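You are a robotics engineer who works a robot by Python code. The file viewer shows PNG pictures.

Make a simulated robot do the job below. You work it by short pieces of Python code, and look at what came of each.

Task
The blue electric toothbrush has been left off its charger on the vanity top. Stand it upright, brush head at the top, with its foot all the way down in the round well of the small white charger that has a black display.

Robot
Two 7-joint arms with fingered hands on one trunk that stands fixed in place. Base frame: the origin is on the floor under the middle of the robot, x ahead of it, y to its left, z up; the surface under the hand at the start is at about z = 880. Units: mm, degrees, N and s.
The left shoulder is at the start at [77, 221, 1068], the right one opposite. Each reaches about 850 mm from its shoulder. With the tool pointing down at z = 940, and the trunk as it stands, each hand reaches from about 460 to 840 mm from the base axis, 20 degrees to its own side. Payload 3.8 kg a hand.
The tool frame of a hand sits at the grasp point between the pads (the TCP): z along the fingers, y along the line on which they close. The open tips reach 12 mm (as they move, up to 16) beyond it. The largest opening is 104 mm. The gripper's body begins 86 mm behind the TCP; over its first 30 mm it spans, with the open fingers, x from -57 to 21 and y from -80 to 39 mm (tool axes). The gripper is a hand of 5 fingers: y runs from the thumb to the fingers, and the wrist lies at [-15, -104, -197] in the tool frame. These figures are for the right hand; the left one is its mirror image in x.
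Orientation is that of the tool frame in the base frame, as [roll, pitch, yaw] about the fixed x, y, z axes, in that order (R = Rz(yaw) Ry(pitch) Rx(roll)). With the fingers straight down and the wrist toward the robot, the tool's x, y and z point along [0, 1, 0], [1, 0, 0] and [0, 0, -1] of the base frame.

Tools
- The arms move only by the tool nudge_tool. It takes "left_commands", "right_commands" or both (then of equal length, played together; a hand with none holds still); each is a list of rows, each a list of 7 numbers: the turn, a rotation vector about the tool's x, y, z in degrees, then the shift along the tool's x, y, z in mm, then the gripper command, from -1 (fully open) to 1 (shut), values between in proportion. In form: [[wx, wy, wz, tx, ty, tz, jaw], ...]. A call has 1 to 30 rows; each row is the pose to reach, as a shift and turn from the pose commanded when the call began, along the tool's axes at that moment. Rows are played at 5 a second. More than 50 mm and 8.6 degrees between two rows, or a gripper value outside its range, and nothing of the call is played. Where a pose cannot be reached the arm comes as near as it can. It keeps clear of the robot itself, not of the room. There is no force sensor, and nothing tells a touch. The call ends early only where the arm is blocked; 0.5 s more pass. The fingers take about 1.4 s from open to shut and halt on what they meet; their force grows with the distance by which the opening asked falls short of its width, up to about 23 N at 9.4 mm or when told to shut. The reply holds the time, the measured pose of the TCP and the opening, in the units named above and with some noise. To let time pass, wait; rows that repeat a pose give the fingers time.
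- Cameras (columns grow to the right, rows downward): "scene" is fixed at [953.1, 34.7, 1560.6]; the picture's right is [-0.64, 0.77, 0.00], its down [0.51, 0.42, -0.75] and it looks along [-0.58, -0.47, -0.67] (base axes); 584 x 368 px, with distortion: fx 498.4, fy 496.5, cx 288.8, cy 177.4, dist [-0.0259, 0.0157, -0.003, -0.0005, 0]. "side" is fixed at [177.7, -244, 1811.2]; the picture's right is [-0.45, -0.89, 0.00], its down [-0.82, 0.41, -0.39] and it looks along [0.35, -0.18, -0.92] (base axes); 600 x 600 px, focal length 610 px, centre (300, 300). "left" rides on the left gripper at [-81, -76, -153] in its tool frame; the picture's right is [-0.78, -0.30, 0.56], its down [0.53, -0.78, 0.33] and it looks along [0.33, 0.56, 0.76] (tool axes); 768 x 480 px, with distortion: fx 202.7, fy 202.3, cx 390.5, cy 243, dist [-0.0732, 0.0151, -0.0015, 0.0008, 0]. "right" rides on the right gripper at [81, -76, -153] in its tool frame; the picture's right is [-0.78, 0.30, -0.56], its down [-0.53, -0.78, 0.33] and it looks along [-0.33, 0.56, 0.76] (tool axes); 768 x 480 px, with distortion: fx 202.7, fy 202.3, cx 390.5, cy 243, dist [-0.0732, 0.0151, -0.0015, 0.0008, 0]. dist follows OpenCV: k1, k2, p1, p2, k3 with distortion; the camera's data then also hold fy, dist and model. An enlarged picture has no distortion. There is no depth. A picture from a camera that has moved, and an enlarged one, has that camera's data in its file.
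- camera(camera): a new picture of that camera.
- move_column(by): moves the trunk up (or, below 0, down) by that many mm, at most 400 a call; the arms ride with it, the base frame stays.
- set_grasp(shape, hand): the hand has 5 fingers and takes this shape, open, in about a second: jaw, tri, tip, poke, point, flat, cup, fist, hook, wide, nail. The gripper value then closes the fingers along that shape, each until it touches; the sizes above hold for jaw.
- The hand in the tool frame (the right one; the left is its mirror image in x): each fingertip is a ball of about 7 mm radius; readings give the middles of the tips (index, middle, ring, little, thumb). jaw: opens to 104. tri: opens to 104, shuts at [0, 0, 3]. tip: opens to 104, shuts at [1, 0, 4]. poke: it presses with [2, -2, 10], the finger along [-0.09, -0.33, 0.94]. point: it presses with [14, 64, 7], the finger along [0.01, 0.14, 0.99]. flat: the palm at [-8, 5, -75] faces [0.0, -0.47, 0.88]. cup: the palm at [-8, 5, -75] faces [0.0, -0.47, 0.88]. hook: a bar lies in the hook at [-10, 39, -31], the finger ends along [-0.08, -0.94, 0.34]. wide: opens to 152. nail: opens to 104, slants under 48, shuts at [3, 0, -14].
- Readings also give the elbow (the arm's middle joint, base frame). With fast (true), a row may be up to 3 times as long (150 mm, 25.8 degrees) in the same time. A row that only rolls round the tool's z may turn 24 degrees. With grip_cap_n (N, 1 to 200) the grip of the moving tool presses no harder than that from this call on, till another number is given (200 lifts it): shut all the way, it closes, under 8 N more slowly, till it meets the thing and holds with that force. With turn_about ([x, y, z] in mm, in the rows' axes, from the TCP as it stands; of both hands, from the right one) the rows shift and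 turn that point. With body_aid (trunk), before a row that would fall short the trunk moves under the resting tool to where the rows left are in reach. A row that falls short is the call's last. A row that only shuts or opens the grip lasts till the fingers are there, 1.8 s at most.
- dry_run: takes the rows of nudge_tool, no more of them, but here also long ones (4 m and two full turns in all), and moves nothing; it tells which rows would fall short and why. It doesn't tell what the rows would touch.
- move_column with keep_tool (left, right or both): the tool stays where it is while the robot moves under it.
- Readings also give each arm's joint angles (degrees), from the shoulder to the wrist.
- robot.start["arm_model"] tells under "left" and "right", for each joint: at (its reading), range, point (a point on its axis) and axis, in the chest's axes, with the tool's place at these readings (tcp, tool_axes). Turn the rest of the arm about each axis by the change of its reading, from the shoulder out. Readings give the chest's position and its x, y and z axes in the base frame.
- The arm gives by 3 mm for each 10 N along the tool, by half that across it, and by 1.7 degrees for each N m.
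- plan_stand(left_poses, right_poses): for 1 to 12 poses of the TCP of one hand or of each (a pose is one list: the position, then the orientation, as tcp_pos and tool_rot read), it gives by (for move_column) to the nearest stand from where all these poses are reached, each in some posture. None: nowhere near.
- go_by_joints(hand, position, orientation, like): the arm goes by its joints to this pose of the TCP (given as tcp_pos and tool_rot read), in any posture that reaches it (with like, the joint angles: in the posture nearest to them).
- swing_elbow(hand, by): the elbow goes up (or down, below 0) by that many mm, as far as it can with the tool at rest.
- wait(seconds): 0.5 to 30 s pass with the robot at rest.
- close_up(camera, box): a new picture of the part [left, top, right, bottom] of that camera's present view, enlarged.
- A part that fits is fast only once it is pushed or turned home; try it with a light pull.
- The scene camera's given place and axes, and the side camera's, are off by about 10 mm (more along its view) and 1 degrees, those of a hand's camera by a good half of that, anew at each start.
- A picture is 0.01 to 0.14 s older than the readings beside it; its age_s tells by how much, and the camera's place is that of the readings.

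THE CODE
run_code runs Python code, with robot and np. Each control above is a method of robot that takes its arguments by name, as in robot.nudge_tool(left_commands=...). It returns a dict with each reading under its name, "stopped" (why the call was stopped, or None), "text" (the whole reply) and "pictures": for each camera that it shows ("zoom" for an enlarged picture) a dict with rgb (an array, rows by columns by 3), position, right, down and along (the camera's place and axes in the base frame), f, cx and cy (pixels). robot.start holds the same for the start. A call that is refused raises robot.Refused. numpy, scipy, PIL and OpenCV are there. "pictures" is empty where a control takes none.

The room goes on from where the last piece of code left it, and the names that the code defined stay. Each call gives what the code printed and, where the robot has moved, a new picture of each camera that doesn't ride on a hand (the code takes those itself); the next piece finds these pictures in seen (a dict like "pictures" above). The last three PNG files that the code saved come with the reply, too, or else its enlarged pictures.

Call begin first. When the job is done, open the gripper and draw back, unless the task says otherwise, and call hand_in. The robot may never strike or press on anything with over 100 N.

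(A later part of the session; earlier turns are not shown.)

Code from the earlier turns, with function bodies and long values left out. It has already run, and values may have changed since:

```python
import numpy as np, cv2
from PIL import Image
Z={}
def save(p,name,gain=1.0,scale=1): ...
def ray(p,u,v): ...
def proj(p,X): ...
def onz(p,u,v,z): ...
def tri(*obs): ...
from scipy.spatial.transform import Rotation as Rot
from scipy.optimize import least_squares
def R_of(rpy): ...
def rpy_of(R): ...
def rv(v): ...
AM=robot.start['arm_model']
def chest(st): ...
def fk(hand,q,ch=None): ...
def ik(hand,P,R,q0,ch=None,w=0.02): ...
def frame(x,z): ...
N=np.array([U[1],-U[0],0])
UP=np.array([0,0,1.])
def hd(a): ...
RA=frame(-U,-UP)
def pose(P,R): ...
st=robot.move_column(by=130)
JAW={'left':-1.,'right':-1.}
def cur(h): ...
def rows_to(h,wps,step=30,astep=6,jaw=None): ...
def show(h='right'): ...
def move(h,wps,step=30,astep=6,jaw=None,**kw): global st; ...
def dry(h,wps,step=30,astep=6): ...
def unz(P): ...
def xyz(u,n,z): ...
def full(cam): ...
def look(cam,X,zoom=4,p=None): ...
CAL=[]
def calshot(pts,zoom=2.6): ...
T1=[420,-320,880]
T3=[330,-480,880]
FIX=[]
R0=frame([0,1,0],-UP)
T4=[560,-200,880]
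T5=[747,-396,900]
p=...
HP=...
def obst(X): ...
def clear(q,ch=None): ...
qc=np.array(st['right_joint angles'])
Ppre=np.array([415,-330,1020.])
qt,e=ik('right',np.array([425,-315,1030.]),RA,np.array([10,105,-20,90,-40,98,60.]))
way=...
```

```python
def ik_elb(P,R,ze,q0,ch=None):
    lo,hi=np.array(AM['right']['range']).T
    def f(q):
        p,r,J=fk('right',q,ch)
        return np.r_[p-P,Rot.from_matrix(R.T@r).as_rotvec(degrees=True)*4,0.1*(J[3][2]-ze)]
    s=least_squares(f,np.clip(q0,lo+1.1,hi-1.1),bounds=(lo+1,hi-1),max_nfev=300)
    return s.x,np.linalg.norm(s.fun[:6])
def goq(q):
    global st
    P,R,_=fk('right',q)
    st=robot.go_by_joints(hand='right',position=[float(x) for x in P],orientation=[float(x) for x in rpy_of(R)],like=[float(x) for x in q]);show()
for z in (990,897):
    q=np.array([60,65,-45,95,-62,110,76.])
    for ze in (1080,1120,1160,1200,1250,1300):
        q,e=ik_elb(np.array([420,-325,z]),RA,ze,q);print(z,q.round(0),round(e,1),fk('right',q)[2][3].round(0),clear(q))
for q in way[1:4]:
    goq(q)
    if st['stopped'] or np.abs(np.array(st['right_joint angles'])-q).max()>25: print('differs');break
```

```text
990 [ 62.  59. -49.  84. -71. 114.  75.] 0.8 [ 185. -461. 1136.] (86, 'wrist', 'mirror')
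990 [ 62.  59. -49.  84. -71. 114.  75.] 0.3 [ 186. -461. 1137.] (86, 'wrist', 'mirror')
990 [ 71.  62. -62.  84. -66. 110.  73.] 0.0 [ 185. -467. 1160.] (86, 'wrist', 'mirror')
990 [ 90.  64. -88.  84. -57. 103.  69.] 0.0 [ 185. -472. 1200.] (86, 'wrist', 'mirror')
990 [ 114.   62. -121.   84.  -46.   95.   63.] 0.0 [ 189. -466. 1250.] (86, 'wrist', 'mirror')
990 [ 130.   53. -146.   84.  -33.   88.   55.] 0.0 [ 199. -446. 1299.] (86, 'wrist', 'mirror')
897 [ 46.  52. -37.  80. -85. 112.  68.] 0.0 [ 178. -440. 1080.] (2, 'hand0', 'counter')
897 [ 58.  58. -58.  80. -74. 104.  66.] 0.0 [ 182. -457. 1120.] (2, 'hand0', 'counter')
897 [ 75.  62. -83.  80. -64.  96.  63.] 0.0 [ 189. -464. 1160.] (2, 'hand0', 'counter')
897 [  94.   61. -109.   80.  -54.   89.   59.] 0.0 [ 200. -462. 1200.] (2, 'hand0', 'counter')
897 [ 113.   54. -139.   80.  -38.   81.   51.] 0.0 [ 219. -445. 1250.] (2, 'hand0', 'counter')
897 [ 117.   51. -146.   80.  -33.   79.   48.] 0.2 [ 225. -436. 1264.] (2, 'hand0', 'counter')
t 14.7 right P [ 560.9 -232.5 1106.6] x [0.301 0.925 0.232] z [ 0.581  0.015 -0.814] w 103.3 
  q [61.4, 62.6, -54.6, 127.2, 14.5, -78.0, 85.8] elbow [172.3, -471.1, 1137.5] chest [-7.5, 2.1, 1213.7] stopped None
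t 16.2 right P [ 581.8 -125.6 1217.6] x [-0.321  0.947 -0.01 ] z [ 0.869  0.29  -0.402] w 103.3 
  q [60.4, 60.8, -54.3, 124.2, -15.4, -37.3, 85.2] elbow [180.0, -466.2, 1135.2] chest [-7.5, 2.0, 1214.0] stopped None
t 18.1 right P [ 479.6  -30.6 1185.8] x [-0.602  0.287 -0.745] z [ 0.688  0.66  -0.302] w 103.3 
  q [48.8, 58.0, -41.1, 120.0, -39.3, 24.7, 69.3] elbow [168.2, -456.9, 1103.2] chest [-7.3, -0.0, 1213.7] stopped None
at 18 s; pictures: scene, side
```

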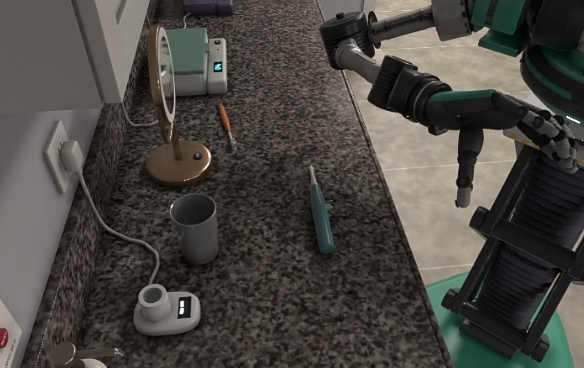

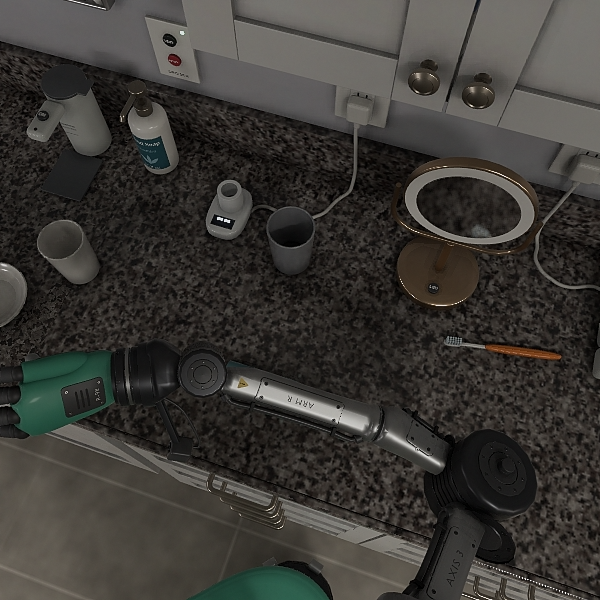

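```python
import time
p=calshot([T4,[650,-50,880]])
qc=np.array(st['right_joint angles'])
qt,e=ik_elb(np.array([420,-325,990.]),RA,1185,np.array([80,63,-75,84,-62,106,71.]))
way=[qc,np.array([60,62,-55,106,-55,68,70.]),qt]
ok=True
for a,b in zip(way[:-1],way[1:]):
    for s in (0.25,0.5,0.75,1):
        q=a+(b-a)*s;P,R,J=fk('right',q);c=clear(q)
        print(q.round(0),P.round(0),'wrist',J[5].round(0),'elb',J[3].round(0),c)
        ok&=c[0]>50
if ok:
    goq(way[1]);p=calshot([T1,T4,T3])
    goq(way[2]);p=calshot([T1,T4,T3]);save(p,'r.png',1.3)
```

```text
[ 52.  59. -45. 116. -43.  36.  69.] [ 472.  -37. 1144.] wrist [ 408. -247. 1188.] elb [ 170. -461. 1112.] (167, 'elbow', 'counter')
[ 54.  60. -48. 113. -47.  46.  70.] [ 465.  -55. 1100.] wrist [ 422. -259. 1182.] elb [ 171. -463. 1120.] (175, 'elbow', 'counter')
[ 57.  61. -52. 110. -51.  57.  70.] [ 456.  -84. 1058.] wrist [ 435. -273. 1177.] elb [ 172. -465. 1127.] (152, 'hand2', 'counter')
[ 60.  62. -55. 106. -55.  68.  70.] [ 446. -124. 1020.] wrist [ 446. -288. 1172.] elb [ 172. -467. 1135.] (120, 'hand2', 'counter')
[ 66.  62. -61. 100. -56.  77.  70.] [ 445. -168.  999.] wrist [ 465. -309. 1172.] elb [ 177. -468. 1147.] (101, 'hand2', 'counter')
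[ 71.  63. -66.  95. -58.  87.  70.] [ 441. -218.  987.] wrist [ 480. -333. 1175.] elb [ 181. -469. 1160.] (90, 'hand2', 'counter')
[ 77.  63. -72.  89. -59.  96.  70.] [ 433. -271.  984.] wrist [ 494. -360. 1180.] elb [ 183. -470. 1172.] (88, 'hand2', 'counter')
[ 83.  64. -78.  84. -61. 105.  70.] [ 420. -325.  990.] wrist [ 503. -390. 1187.] elb [ 184. -471. 1185.] (86, 'wrist', 'mirror')
t 19.6 right P [ 447.  -124.  1018.9] x [-0.649 -0.466 -0.602] z [ 0.393  0.473 -0.789] w 103.3 
  q [59.8, 62.0, -54.7, 106.0, -55.1, 68.3, 69.9] elbow [172.8, -468.5, 1132.7] chest [-7.9, 0.2, 1212.6] stopped None
t 21.1 right P [ 419.9 -323.9  988. ] x [-0.716 -0.698 -0.003] z [-0.001  0.006 -1.   ] w 103.3 
  q [79.5, 63.8, -74.2, 84.1, -61.8, 105.9, 70.4] elbow [183.8, -471.3, 1181.5] chest [-6.6, -0.4, 1214.6] stopped None
at 21 s; pictures: scene, side, r.png
```

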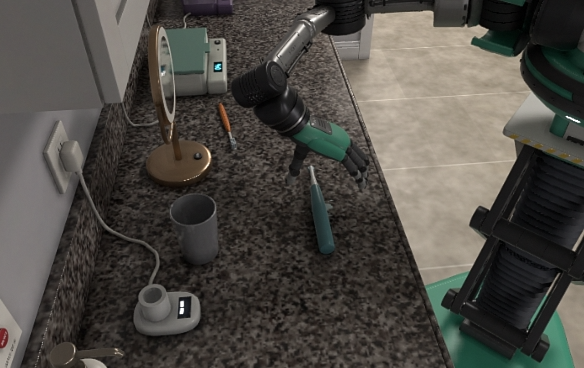

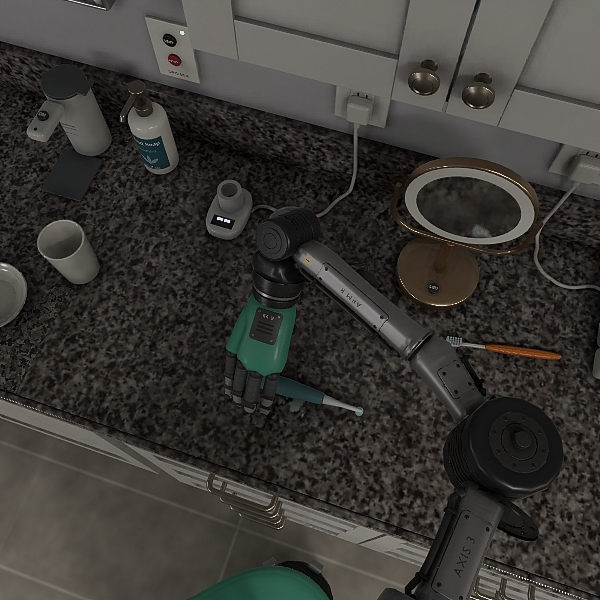

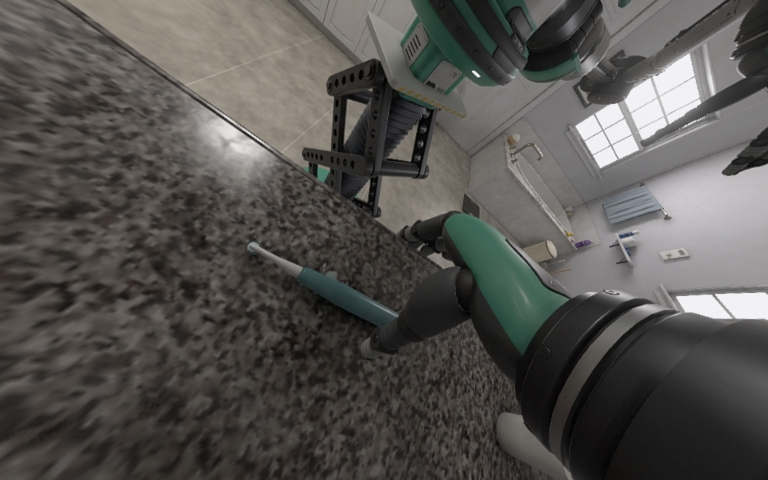

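```python
X0,Y0,RES,NX,NY=150,-700,0.7,1100,1100
gx,gy=np.meshgrid(X0+np.arange(NX)*RES,Y0+np.arange(NY)*RES)
def projN(p,X):
    d=X-p['position'];a=d@p['along']
    return np.stack([p['cx']+p['f']*(d@p['right'])/a,p['cy']+p['f']*(d@p['down'])/a],-1),a
def rect(p,z=880):
    uv,a=projN(p,np.stack([gx,gy,np.full_like(gx,z)],-1));uv=(uv-0.5).astype(np.float32)
    g=cv2.cvtColor(p['rgb'],cv2.COLOR_RGB2GRAY).astype(np.float32);H,W=g.shape
    m=(a>0)&(uv[...,0]>2)&(uv[...,0]<W-3)&(uv[...,1]>2)&(uv[...,1]<H-3)
    n=gx*N[0]+gy*N[1];m&=(n>385)&(n<970)
    im=cv2.remap(g,uv[...,0],uv[...,1],cv2.INTER_LINEAR)
    im=np.log(im+8);im=cv2.GaussianBlur(im,(0,0),1.2)-cv2.GaussianBlur(im,(0,0),10)
    return im*m,m
def match(A,mA,B,mB,rad=45,hw=24,stp=40,thr=0.72):
    out=[];k=np.ones((2*hw+1,2*hw+1),np.uint8)
    ea=cv2.erode(mA.astype(np.uint8),k)>0;eb=cv2.erode(mB.astype(np.uint8),k)>0
    for y in range(rad+hw,NY-rad-hw,stp):
        for x in range(rad+hw,NX-rad-hw,stp):
            if not(ea[y,x] and eb[y,x]): continue
            T=A[y-hw:y+hw+1,x-hw:x+hw+1]
            if T.std()<0.06: continue
            c=cv2.matchTemplate(B[y-hw-rad:y+hw+rad+1,x-hw-rad:x+hw+rad+1],T,cv2.TM_CCOEFF_NORMED)
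            _,mx,_,(i,j)=cv2.minMaxLoc(c)
            if mx<thr or i in(0,2*rad) or j in(0,2*rad): continue
            dx=0.5*(c[j,i-1]-c[j,i+1])/(c[j,i-1]-2*mx+c[j,i+1]);dy=0.5*(c[j-1,i]-c[j+1,i])/(c[j-1,i]-2*mx+c[j+1,i])
            out.append((x,y,x+i-rad+dx,y+j-rad+dy,mx))
    return np.array(out)
def Rc(p): return np.c_[p['right'],p['down'],p['along']]
def corr(p,d):
    q=dict(p);R=Rc(p);q['position']=np.array(p['position'])+R@d[:3];R2=R@rv(d[3:])
    q['right'],q['down'],q['along']=R2.T;return q
PAR={'scene':np.zeros(6),'side':np.zeros(6),'right':np.zeros(6),'left':np.zeros(6),'z':880.}
def fixp(p,cam=None): return corr(p,PAR[cam or p['cam']])
def gather(ims,rad):
    RI=[rect(fixp(p),PAR['z']) for p in ims];M=[]
    for i in range(len(ims)):
        for j in range(i+1,len(ims)):
            if (ims[i]['cam'],ims[i].get('k'))==(ims[j]['cam'],ims[j].get('k')): continue
            m=match(*RI[i],*RI[j],rad=rad)
            if len(m)<4: continue
            w=lambda xy:np.c_[X0+xy[:,0]*RES,Y0+xy[:,1]*RES,np.full(len(xy),PAR['z'])]
            M.append((i,j,projN(fixp(ims[i]),w(m[:,:2]))[0],projN(fixp(ims[j]),w(m[:,2:4]))[0]))
    return M
def hit(p,uv,z):
    d=np.c_[(uv[:,0]-p['cx'])/p['f'],(uv[:,1]-p['cy'])/p['f'],np.ones(len(uv))]@Rc(p).T
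    return (p['position']+d*((z-p['position'][2])/d[:,2])[:,None])[:,:2]
def bundle(ims,M):
    ks=sorted(set((p['cam'],p['k']) for p in ims if 'k' in p))
    def cams(x):
        P={'scene':x[0:6],'side':x[6:12],'right':x[12:18],'left':x[18:24]};C=[]
        for p in ims:
            q=corr(p,P[p['cam']])
            if 'k' in p: o=25+6*ks.index((p['cam'],p['k']));q=corr(q,x[o:o+6])
            C.append(q)
        return C
    def data(x):
        C=cams(x);return [(hit(C[i],a,x[24])-hit(C[j],b,x[24])) for i,j,a,b in M]
    sig=np.r_[[10]*3,[1]*3,[10]*3,[1]*3,[6]*3,[.6]*3,[6]*3,[.6]*3,10,np.tile([.4]*3+[.1]*3,len(ks))]
    xm=np.zeros(len(sig));xm[24]=880
    x=xm.copy();x[:25]=np.r_[PAR['scene'],PAR['side'],PAR['right'],PAR['left'],PAR['z']]
    W=None
    for it in range(5):
        r=np.linalg.norm(np.concatenate(data(x)),axis=1);s=max(0.4,np.median(r)*2)
        W=(1/np.sqrt(1+(r/s)**4))[:,None]/1.0
        x=least_squares(lambda x:np.r_[(np.concatenate(data(x))*W).ravel(),(x-xm)/sig],x,max_nfev=4).x
    r=np.linalg.norm(np.concatenate(data(x)),axis=1)
    print('n',len(r),'median',np.median(r).round(2),'p90',np.percentile(r,90).round(2))
    PAR.update(scene=x[:6],side=x[6:12],right=x[12:18],left=x[18:24],z=x[24]);print(PAR)
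    print(x[25:].reshape(-1,6).round(2))
    return cams(x)
t0=time.time();IMS=FIX+CAL
M=gather(IMS,45);print(len(M),time.time()-t0)
C=bundle(IMS,M);print(time.time()-t0)
```

```text
244 18.10606622695923
n 8855 median 0.1 p90 0.7
{'scene': array([-2.705,  3.11 , -0.361,  0.094,  0.205,  0.363]), 'side': array([-1.791, -2.36 ,  9.547,  0.216, -0.007,  0.145]), 'right': array([ 0.381, -3.406, -7.429,  0.671, -0.122,  0.193]), 'left': array([-0., -0., -0.,  0.,  0.,  0.]), 'z': np.float64(881.1152125124704)}
[[ 0.4  -1.04 -0.72 -0.01  0.01 -0.04]
 [ 0.16  0.77  0.19 -0.07 -0.02  0.02]
 [-0.62  0.74  0.09 -0.05 -0.01  0.01]
 [ 0.38 -0.45 -0.7   0.04 -0.05  0.03]
 [-0.09 -0.29  0.42  0.04  0.05  0.1 ]
 [ 0.16 -0.07  0.06  0.03 -0.03 -0.09]
 [-0.39  0.32  0.64  0.03  0.04 -0.03]]
93.21422719955444
at 21 s; pictures: none, as the robot has not moved
```

```python
for k,c in zip('abcd',('side','side','scene','scene')): Z[k]['cam']=c
F={k:fixp(Z[k]) for k in 'abcd'}
print('well',tri((F['b'],197,119),(F['d'],212,141)))
print('head',tri((F['a'],527,322),(F['c'],261,44)))
print('neck',tri((F['a'],400,278),(F['c'],273,104)))
print('foot',tri((F['a'],61,174),(F['c'],316,317)))
Wside=look('side',[745,-394,922],6);Wscene=look('scene',[745,-394,922],6)
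Bh=look('right',[420,-325,894],3)
save(Wside,'a.png',1.5,1.6);save(Wscene,'b.png',1.3,2);save(Bh,'c.png',1.5,1.4)
```

```text
well (array([ 749.8, -395.9,  940.9]), [0.1, 0.1])
head (array([ 331.5, -417.9,  899.2]), [0.4, 0.4])
neck (array([ 372.1, -378.3,  901.8]), [0.5, 0.5])
foot (array([ 481.4, -268.1,  895.2]), [0.7, 0.7])
at 21 s; pictures: a.png, b.png, c.png
```

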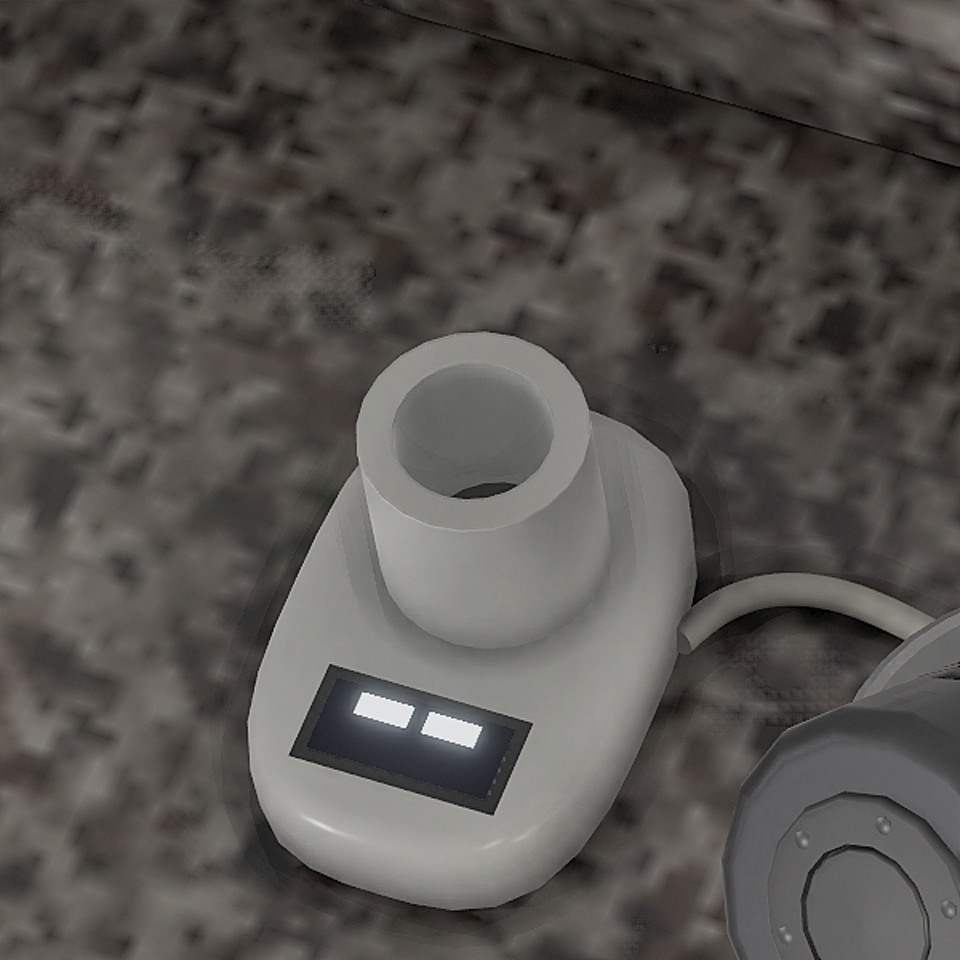

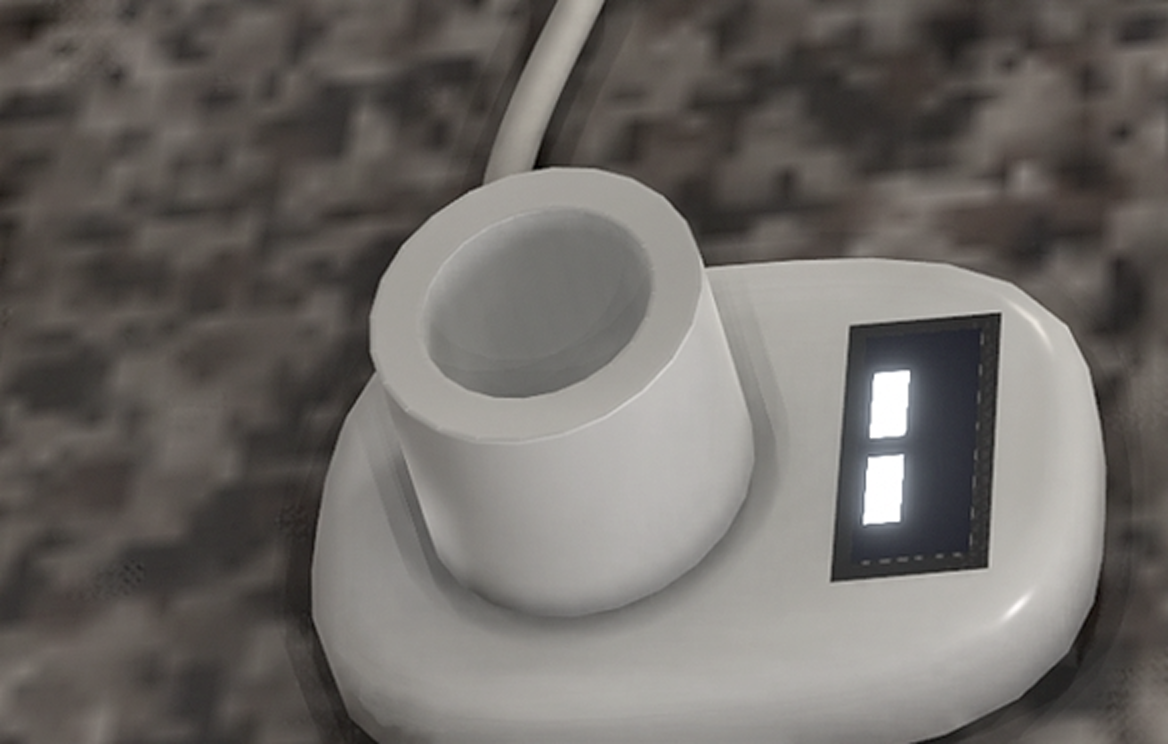

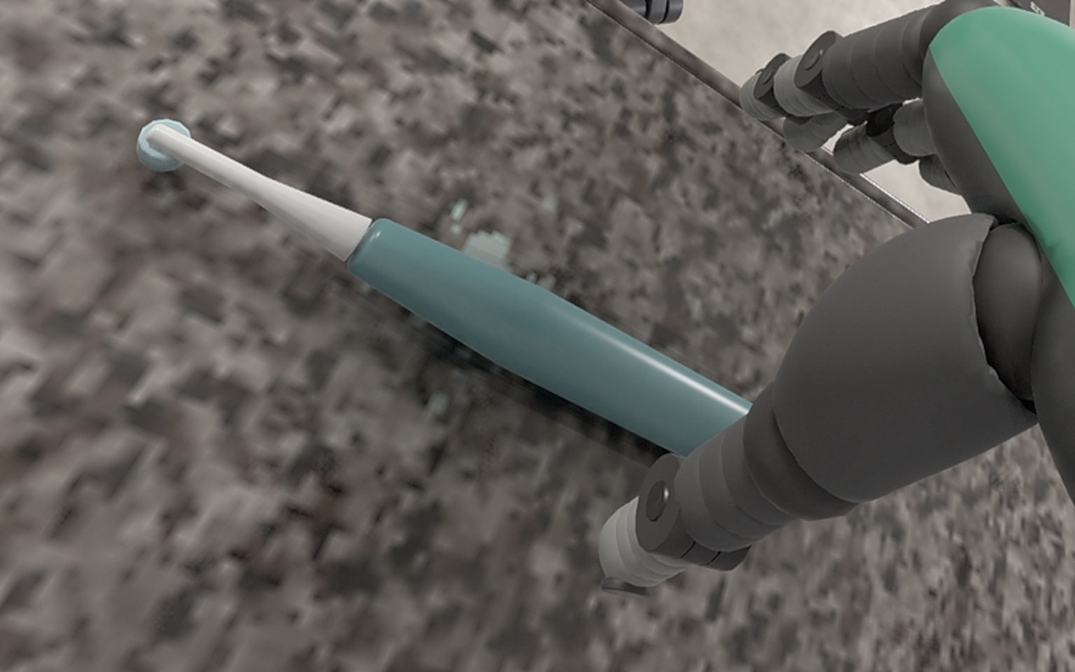

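```python
from scipy.ndimage import map_coordinates, gaussian_filter, gaussian_filter1d
def gray(p): return gaussian_filter(p['rgb'].astype(float).mean(2),0.6)
def teal(p):
    a=p['rgb'].astype(float);a=np.stack([gaussian_filter(a[...,i],0.7) for i in range(3)],-1)
    return (a[...,1]+a[...,2])/2-a[...,0]
def edges(img,uv,nr,rad,sign=0):
    ts=np.arange(-rad,rad+.01,0.25);pts=uv[:,None,:]+nr[:,None,:]*ts[None,:,None]-0.5
    v=map_coordinates(img,[pts[...,1],pts[...,0]],order=1,mode='nearest')
    g=gaussian_filter1d(v,2.5,axis=1,order=1)*4
    g=np.abs(g) if sign==0 else g*sign
    i=g.argmax(1);H,W=img.shape
    ok=(i>0)&(i<len(ts)-1)&(uv[:,0]>3)&(uv[:,0]<W-3)&(uv[:,1]>3)&(uv[:,1]<H-3)
    return uv+nr*ts[i][:,None],g.max(1)*ok
def circ(c,r,a=UP,n=72):
    a=a/np.linalg.norm(a);e1=np.cross(a,[1,0,0.1]);e1/=np.linalg.norm(e1);e2=np.cross(a,e1)
    t=np.arange(n)*2*np.pi/n
    return c+r*(np.outer(np.cos(t),e1)+np.outer(np.sin(t),e2))
def nrm(uv):
    t=np.roll(uv,-1,0)-np.roll(uv,1,0);n=np.c_[t[:,1],-t[:,0]];n/=np.linalg.norm(n,axis=1)[:,None]
    return n*np.sign(((uv-uv.mean(0))*n).sum())
def fit_well(ps,x):
    x=np.array(x,float)
    for rad in (6,4,2.5):
        ob=[]
        for p in ps:
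            for k in (3,4):
                uv=projN(p,circ(x[:3],x[k]))[0];n=nrm(uv);e,g=edges(gray(p),uv,n,rad);ob.append((p,k,e,n,g>1.5))
        f=lambda x:np.concatenate([(((projN(p,circ(x[:3],x[k]))[0]-e)*n).sum(1))[m] for p,k,e,n,m in ob])
        s=least_squares(f,x,loss='cauchy',f_scale=0.6);x=s.x
    return x,np.median(np.abs(s.fun))
WELL,e=fit_well([fixp(Wside),fixp(Wscene)],[749.8,-395.9,940.9,14,20.3]);print(WELL,e)
def draw(p,curves,name=None,gain=1.4,scale=1.6):
    im=np.clip((p['rgb']/255.)**(1/gain)*255,0,255).astype(np.uint8);im=cv2.resize(im,None,fx=scale,fy=scale,interpolation=cv2.INTER_CUBIC)
    for X,col in curves:
        for u,v in projN(p,np.atleast_2d(X))[0]:
            if abs(u)<5000 and abs(v)<5000: cv2.circle(im,(int(round(u*scale-.5)),int(round(v*scale-.5))),1,col,-1)
    if name: Image.fromarray(im).save(name)
    return im
RED,GRN,YEL=(255,0,0),(0,255,0),(255,255,0)
draw(fixp(Wside),[(circ(WELL[:3],WELL[3]),RED),(circ(WELL[:3],WELL[4]),RED),(circ(np.r_[WELL[:2],904],WELL[3]),GRN),(circ(np.r_[WELL[:2],904],WELL[4]),YEL)],'a.png')
def sil(p,f,a,s,r,side):
    c=f+np.outer(s,a);m=np.cross(a,c-p['position']);m/=np.linalg.norm(m,axis=1)[:,None]
    return c+side*m*np.array(r)[:,None],c
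ss=np.arange(5,152,3.)
f=np.array([481.4,-268.1,895.2]);a=np.array([372.1,-378.3,901.8])-f;a/=np.linalg.norm(a)
rr=np.interp(ss,[0,105,155],[13,13.5,9])
views=[F['a'],F['c'],fixp(Bh)]
for p in views:
    E=[]
    for side in (1,-1):
        X,c=sil(p,f,a,ss,rr,side);uv=projN(p,X)[0];n=uv-projN(p,c)[0];t=np.gradient(projN(p,c)[0],axis=0);t/=np.linalg.norm(t,axis=1)[:,None]
        n-=t*(n*t).sum(1)[:,None];L=np.linalg.norm(n,axis=1);n/=L[:,None]
        e,g=edges(teal(p),uv,n,7,-1);E.append(rr*(1+((e-uv)*n).sum(1)/L))
    print('r',((E[0]+E[1])/2).round(1)[::2]);print('off',((E[0]-E[1])/2).round(1)[::2])
```

```text
[ 749.685 -395.937  940.94    14.069   20.357] 0.2528389222708384
r [13.3 13.2 13.4 13.3 13.4 13.3 13.4 13.3 13.3 13.3 13.4 13.3 13.3 13.4
 13.4 13.3 13.2 12.7 12.1 11.7 11.2 10.8 10.3  9.8  9.3]
off [ 0.4  0.3  0.3  0.2  0.2  0.2  0.2  0.1  0.1 -0.1 -0.1 -0.1 -0.2 -0.2
 -0.3 -0.3 -0.3 -0.4 -0.4 -0.4 -0.5 -0.6 -0.6 -0.7 -0.7]
r [13.3 13.3 13.3 13.4 13.3 13.3 13.3 13.4 13.3 13.3 13.2 13.3 13.3 13.1
 13.2 13.4 13.  12.6 12.1 11.6 11.1 10.6 10.1  9.7  9.1]
off [0.5 0.6 0.6 0.7 0.6 0.5 0.5 0.5 0.3 0.5 0.3 0.4 0.5 0.1 0.3 0.5 0.3 0.2
 0.3 0.2 0.3 0.1 0.2 0.1 0.1]
r [14.4 12.1 13.5 12.5 13.2 13.4 13.4 13.4 13.4 13.2 13.3 13.4 13.4 13.4
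 13.5 13.2 13.1 12.8 12.2 11.7 11.2 10.7 10.4  9.9  9.2]
off [-0.3 -0.6  0.8 -0.3  0.5  0.6  0.7  0.6  0.6  0.5  0.6  0.5  0.6  0.6
  0.6  0.4  0.5  0.5  0.4  0.5  0.6  0.4  0.5  0.4  0.3]
at 21 s; pictures: a.png
```

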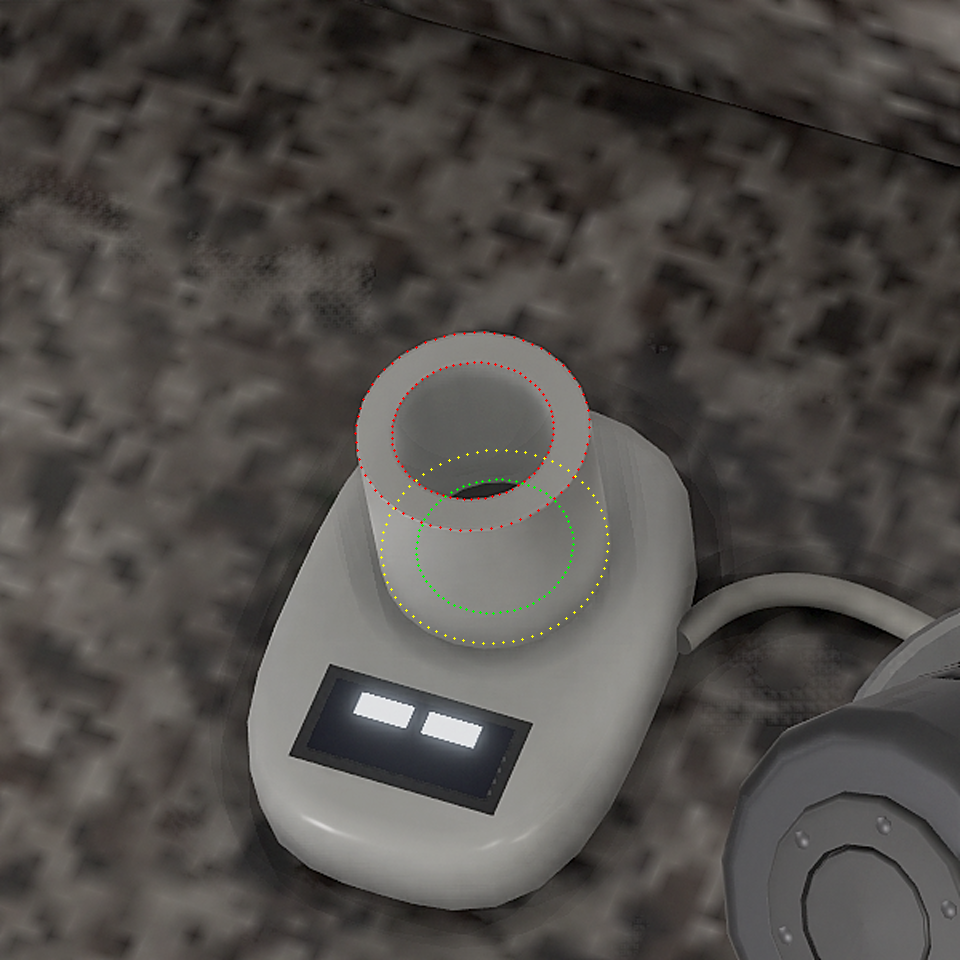

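```python
def prof(s): return np.interp(s,[0,98,153],[13.33,13.33,8.9])
def brush_curves(p,f,a):
    ss=np.arange(4,150,2.)
    return [(sil(p,f,a,ss,prof(ss),1)[0],RED),(sil(p,f,a,ss,prof(ss),-1)[0],RED),(circ(f,13.33,a,40),YEL),(circ(f+a*155,8.5,a,30),YEL),(f+a*213,GRN)]
def fit_brush(views,f,a,rads=(8,4,2.5),verbose=True,prior=None):
    # views: (picture, smin, smax); silhouettes of the teal body and the visible end of the foot
    f=np.array(f,float);a=np.array(a,float)/np.linalg.norm(a)
    imgs=[teal(v[0]) for v in views]
    def model(p,f,a,ss):
        L=[];Ns=[]
        for side in (1,-1):
            X,c=sil(p,f,a,ss,prof(ss),side);uv=projN(p,X)[0];uc=projN(p,c)[0]
            t=np.gradient(uc,axis=0);t/=np.linalg.norm(t,axis=1)[:,None];n=uv-uc;n-=t*(n*t).sum(1)[:,None];n/=np.linalg.norm(n,axis=1)[:,None]
            L.append(uv);Ns.append(n)
        if ss[0]<6:
            w=p['position']-f;front=(w@a)>0;w=w-a*(w@a);w/=np.linalg.norm(w);w=w if front else -w;m=np.cross(a,w)
            t=np.radians(np.linspace(-65,65,24));X=f+12.9*(np.outer(np.cos(t),w)+np.outer(np.sin(t),m))
            uv=projN(p,X)[0];tt=np.gradient(uv,axis=0);n=np.c_[tt[:,1],-tt[:,0]];n/=np.linalg.norm(n,axis=1)[:,None]
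            n*=np.sign((n@(projN(p,f)[0]-projN(p,f+a*10)[0])).sum());L.append(uv);Ns.append(n)
        return np.concatenate(L),np.concatenate(Ns)
    for rad in rads:
        ob=[]
        for (p,s0,s1),img in zip(views,imgs):
            ss=np.arange(s0,s1,1.5);uv,n=model(p,f,a,ss);e,g=edges(img,uv,n,rad,-1);ob.append((p,ss,e,n,g>1.5))
        e1=np.cross(a,[.3,.5,.8]);e1/=np.linalg.norm(e1);e2=np.cross(a,e1)
        def un(x): b=a+e1*x[3]/100+e2*x[4]/100;return f+x[:3],b/np.linalg.norm(b)
        parts=lambda x:[((model(p,*un(x),ss)[0]-e)*n).sum(1)[m] for p,ss,e,n,m in ob]
        s=least_squares(lambda x:np.r_[np.concatenate(parts(x)),x*0.05],np.zeros(5),loss='cauchy',f_scale=0.6)
        pr=parts(s.x);f,a=un(s.x)
    if verbose: print('foot',f,'axis',a.round(4).tolist(),'n',[len(r) for r in pr],'med px',[round(float(np.median(np.abs(r))),2) if len(r) else None for r in pr])
    return f,a
BF,BA=fit_brush([(F['a'],4,150),(F['c'],4,150),(fixp(Bh),35,150)],f,a)
BF,BA=fit_brush([(F['a'],4,150),(F['c'],4,150)],f,a)
def jaw(v,h='right',n=1,**kw):
    global st
    JAW[h]=v;st=robot.nudge_tool(**{h+'_commands':[[0,0,0,0,0,0,float(v)]]*n},**kw)
    print('jaw',v,'w',st[h+'_grip_width'],st[h+'_fingertips'],st[h+'_tcp_pos'],st[h+'_tool_rot'])
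for v in (-0.5,0,0.25,0.5,0.7): jaw(v)
H1=look('right',cur('right')[0],3);save(H1,'a.png',1.6,1.4)
H2=look('scene',cur('right')[0],5);save(H2,'b.png',1.6,1.8)
```

```text
foot [ 481.765 -268.554  894.815] axis [-0.7077, -0.7058, 0.0317] n [220, 220, 154] med px [0.02, 0.13, 0.25]
foot [ 481.758 -268.55   894.849] axis [-0.7077, -0.7058, 0.0316] n [220, 220] med px [0.03, 0.01]
jaw -0.5 w 77.7 [[5.7, 45.5, 3.9], [-10.6, 45.8, 3.7], [-26.8, 46.4, -0.6], [-42.9, 45.0, -14.3], [-0.1, -43.7, 3.1]] [419.7, -323.9, 988.0] [179.8, 0.1, -135.7]
jaw 0 w 52.8 [[6.3, 33.3, 4.5], [-10.4, 34.0, 4.4], [-27.1, 33.3, -0.9], [-42.9, 36.9, -11.8], [0.3, -33.5, 2.8]] [419.7, -323.9, 988.0] [179.8, 0.1, -135.7]
jaw 0.25 w 40.0 [[5.9, 25.7, 4.4], [-11.1, 26.0, 3.7], [-27.1, 28.1, -0.3], [-42.7, 29.1, -12.1], [1.1, -26.8, 3.1]] [419.7, -323.9, 988.0] [179.8, 0.1, -135.7]
jaw 0.5 w 27.0 [[6.3, 19.7, 4.4], [-11.0, 20.0, 4.7], [-26.9, 21.4, 0.4], [-43.8, 22.7, -11.4], [0.2, -19.6, 2.5]] [419.7, -323.9, 988.0] [179.8, 0.1, -135.7]
jaw 0.7 w 17.4 [[5.6, 14.8, 3.8], [-11.5, 15.5, 2.5], [-26.5, 15.9, 0.8], [-42.7, 17.9, -12.9], [0.7, -13.9, 2.0]] [419.7, -323.9, 988.0] [179.8, 0.1, -135.7]
at 27 s; pictures: scene, side, a.png, b.png
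```

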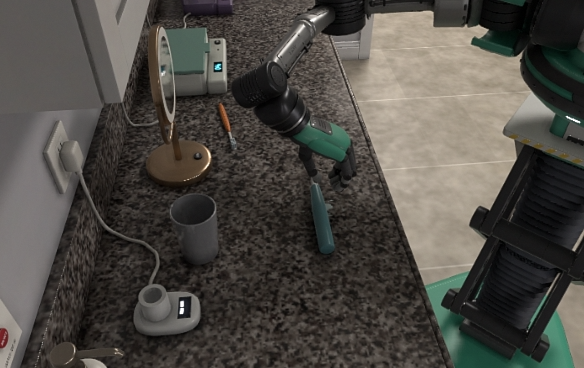

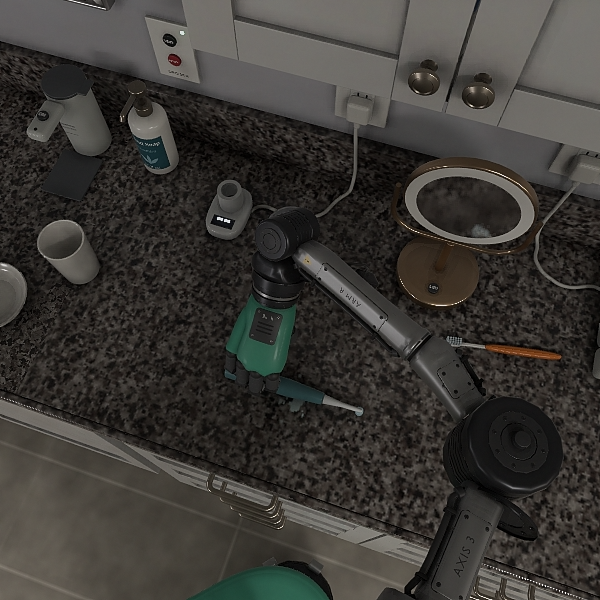

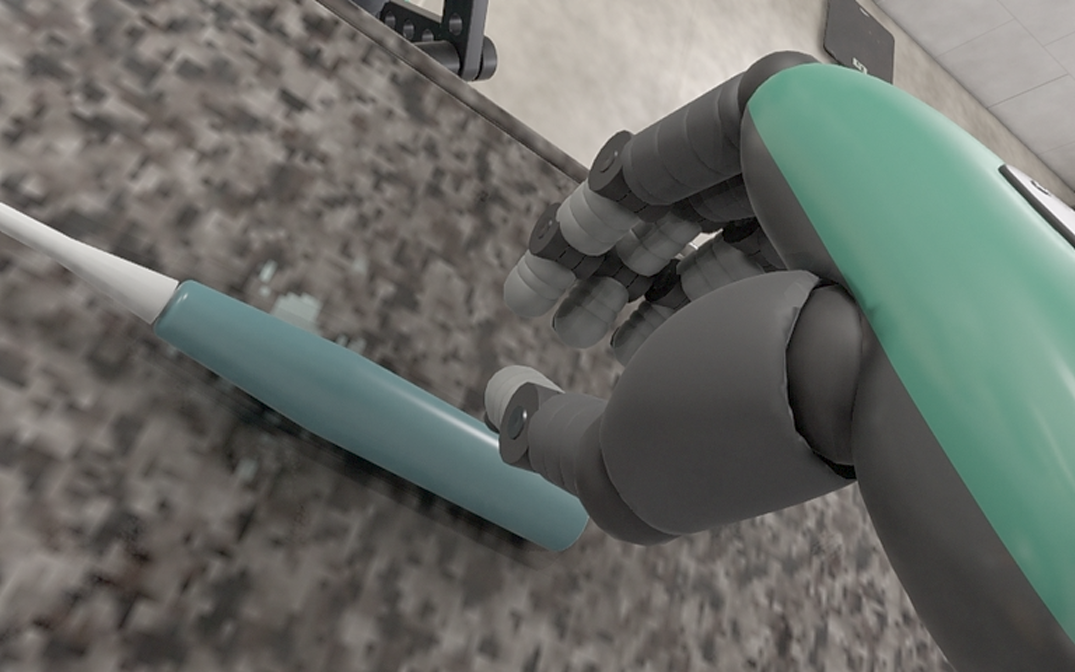

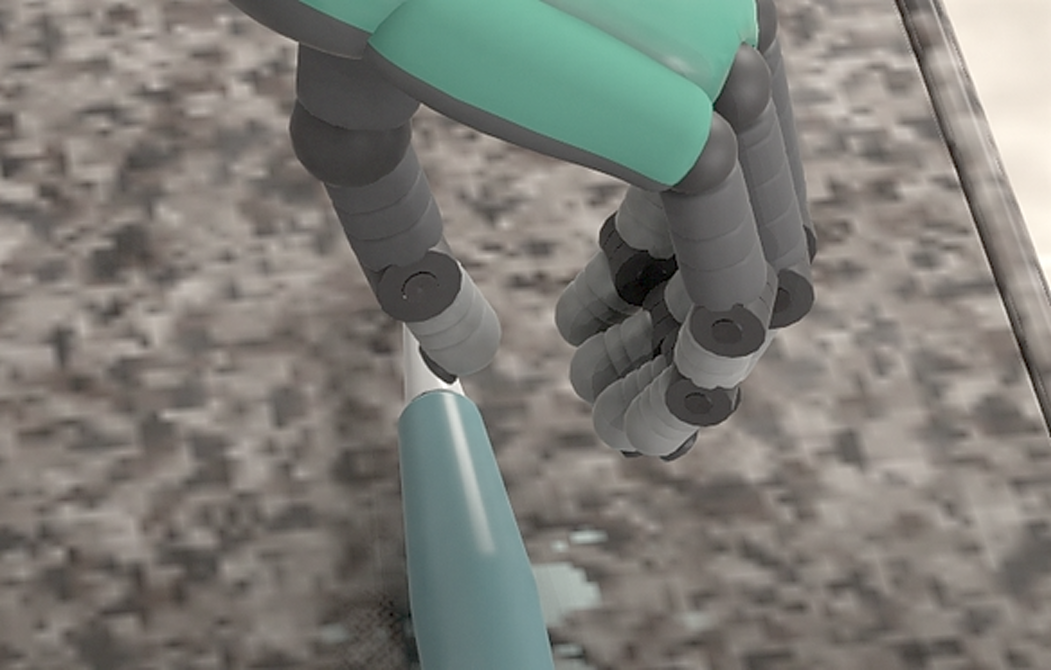

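```python
jaw(-0.2)
RG=frame(BA,-UP);RG=np.c_[BA,np.cross(-UP,BA)/np.linalg.norm(np.cross(-UP,BA)),np.zeros(3)];RG[:,2]=np.cross(RG[:,0],RG[:,1])
PG=BF+BA*89-RG[:,2]*2.0
print(PG,RG)
move('right',[(PG+[0,0,60],RG),(PG+[0,0,30],RG)],step=15)
P,R=cur('right');print('brush in tool',R.T@(BF+BA*89-P),R.T@BA)
H1=fixp(look('right',PG,3));draw(H1,brush_curves(H1,BF,BA)+[(np.array(st['right_fingertips'])@R.T+P,GRN)],'a.png',1.6,1.4)
H2=fixp(look('scene',PG+[0,0,15],5));draw(H2,brush_curves(H2,BF,BA)+[(np.array(st['right_fingertips'])@R.T+P,GRN)],'b.png',1.6,1.8)
```

```text
jaw -0.2 w 63.0 [[6.3, 38.0, 3.3], [-11.7, 38.3, 4.5], [-27.0, 38.6, -0.1], [-42.0, 40.6, -12.2], [0.6, -39.0, 3.4]] [419.7, -323.9, 988.0] [179.8, 0.1, -135.7]
[ 418.818 -331.322  899.66 ] [[-0.708 -0.706 -0.022]
 [-0.706  0.708 -0.022]
 [ 0.032  0.    -1.   ]]
t 29.3 right P [ 418.6 -332.7  928.7] x [-0.713 -0.7    0.035] z [-0.024 -0.026 -0.999] w 63.1 
  q [77.4, 62.5, -79.9, 81.2, -64.5, 101.4, 65.9] elbow [188.5, -466.1, 1167.3] chest [-6.5, 0.6, 1212.0] stopped None
brush in tool [-2.14   0.884 30.982] [ 1.    -0.007  0.003]
at 29 s; pictures: scene, side, a.png, b.png
```

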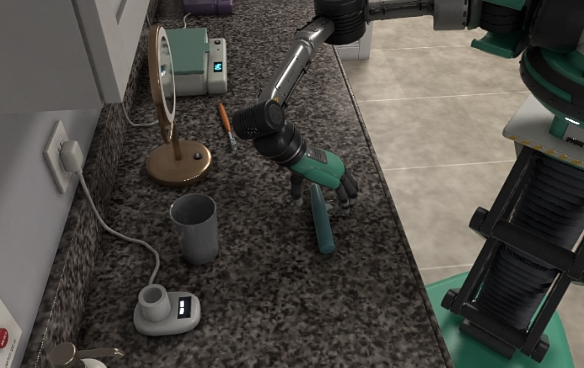

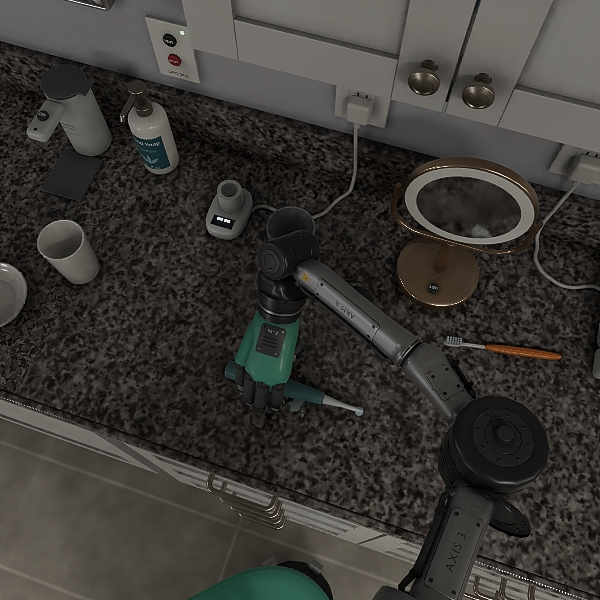

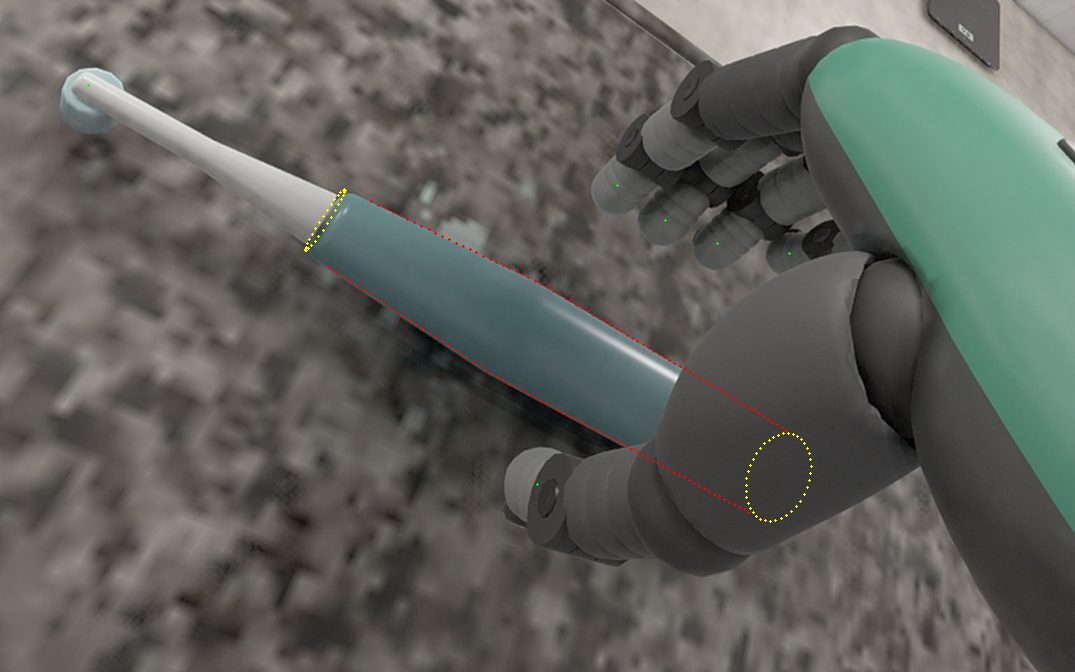

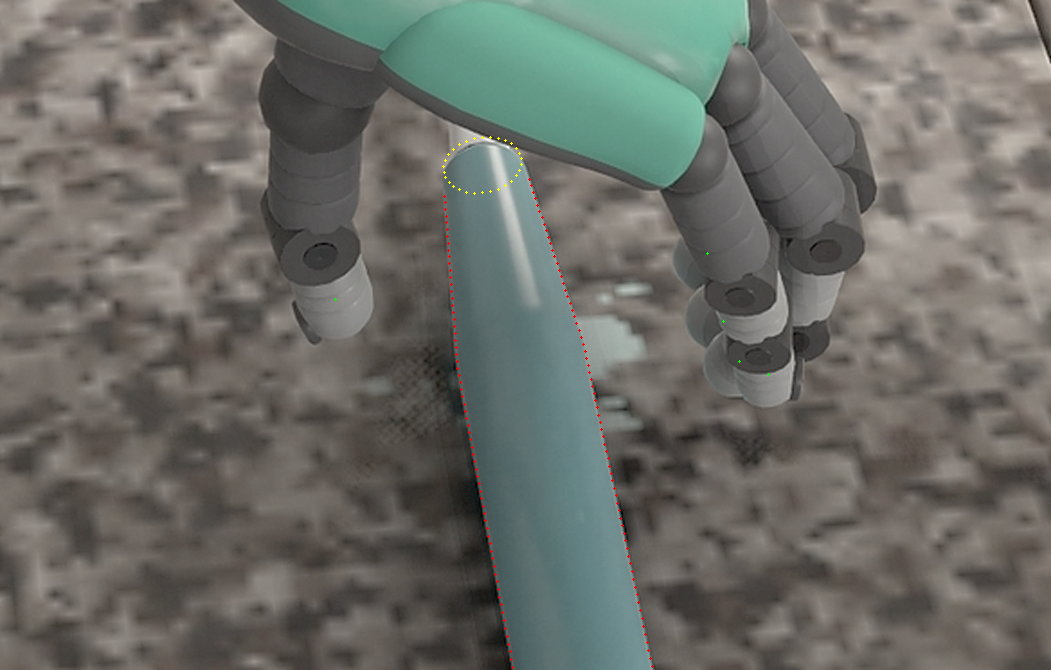

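```python
move('right',[(PG,RG)],step=8)
P,R=cur('right');print('brush in tool',R.T@(BF+BA*89-P),R.T@BA)
jaw(0.3)
P,R=cur('right');print('brush in tool',R.T@(BF+BA*89-P),R.T@BA)
H1=fixp(look('right',PG,3));draw(H1,brush_curves(H1,BF,BA)+[(np.array(st['right_fingertips'])@R.T+P,GRN)],'a.png',1.6,1.4)
H2=fixp(look('scene',PG+[0,0,5],5));draw(H2,brush_curves(H2,BF,BA)+[(np.array(st['right_fingertips'])@R.T+P,GRN)],'b.png',1.6,1.8)
```

```text
t 30.5 right P [ 418.  -331.1  901.6] x [-0.707 -0.707  0.031] z [-0.021 -0.023 -1.   ] w 63.1 
  q [74.8, 61.2, -80.8, 79.7, -65.8, 98.8, 63.7] elbow [190.8, -463.4, 1158.9] chest [-6.6, 0.6, 1212.0] stopped None
brush in tool [-0.481 -0.728  3.927] [ 1.     0.001 -0.   ]
jaw 0.3 w 34.8 [[6.3, 24.4, 4.1], [-10.8, 25.0, 4.2], [-26.8, 25.3, -0.2], [-41.8, 28.3, -11.9], [0.2, -26.4, 3.2]] [417.9, -330.9, 902.0] [-179.9, -1.8, -134.9]
brush in tool [-0.422 -0.94   4.33 ] [ 1.     0.003 -0.   ]
at 32 s; pictures: scene, side, a.png, b.png
```

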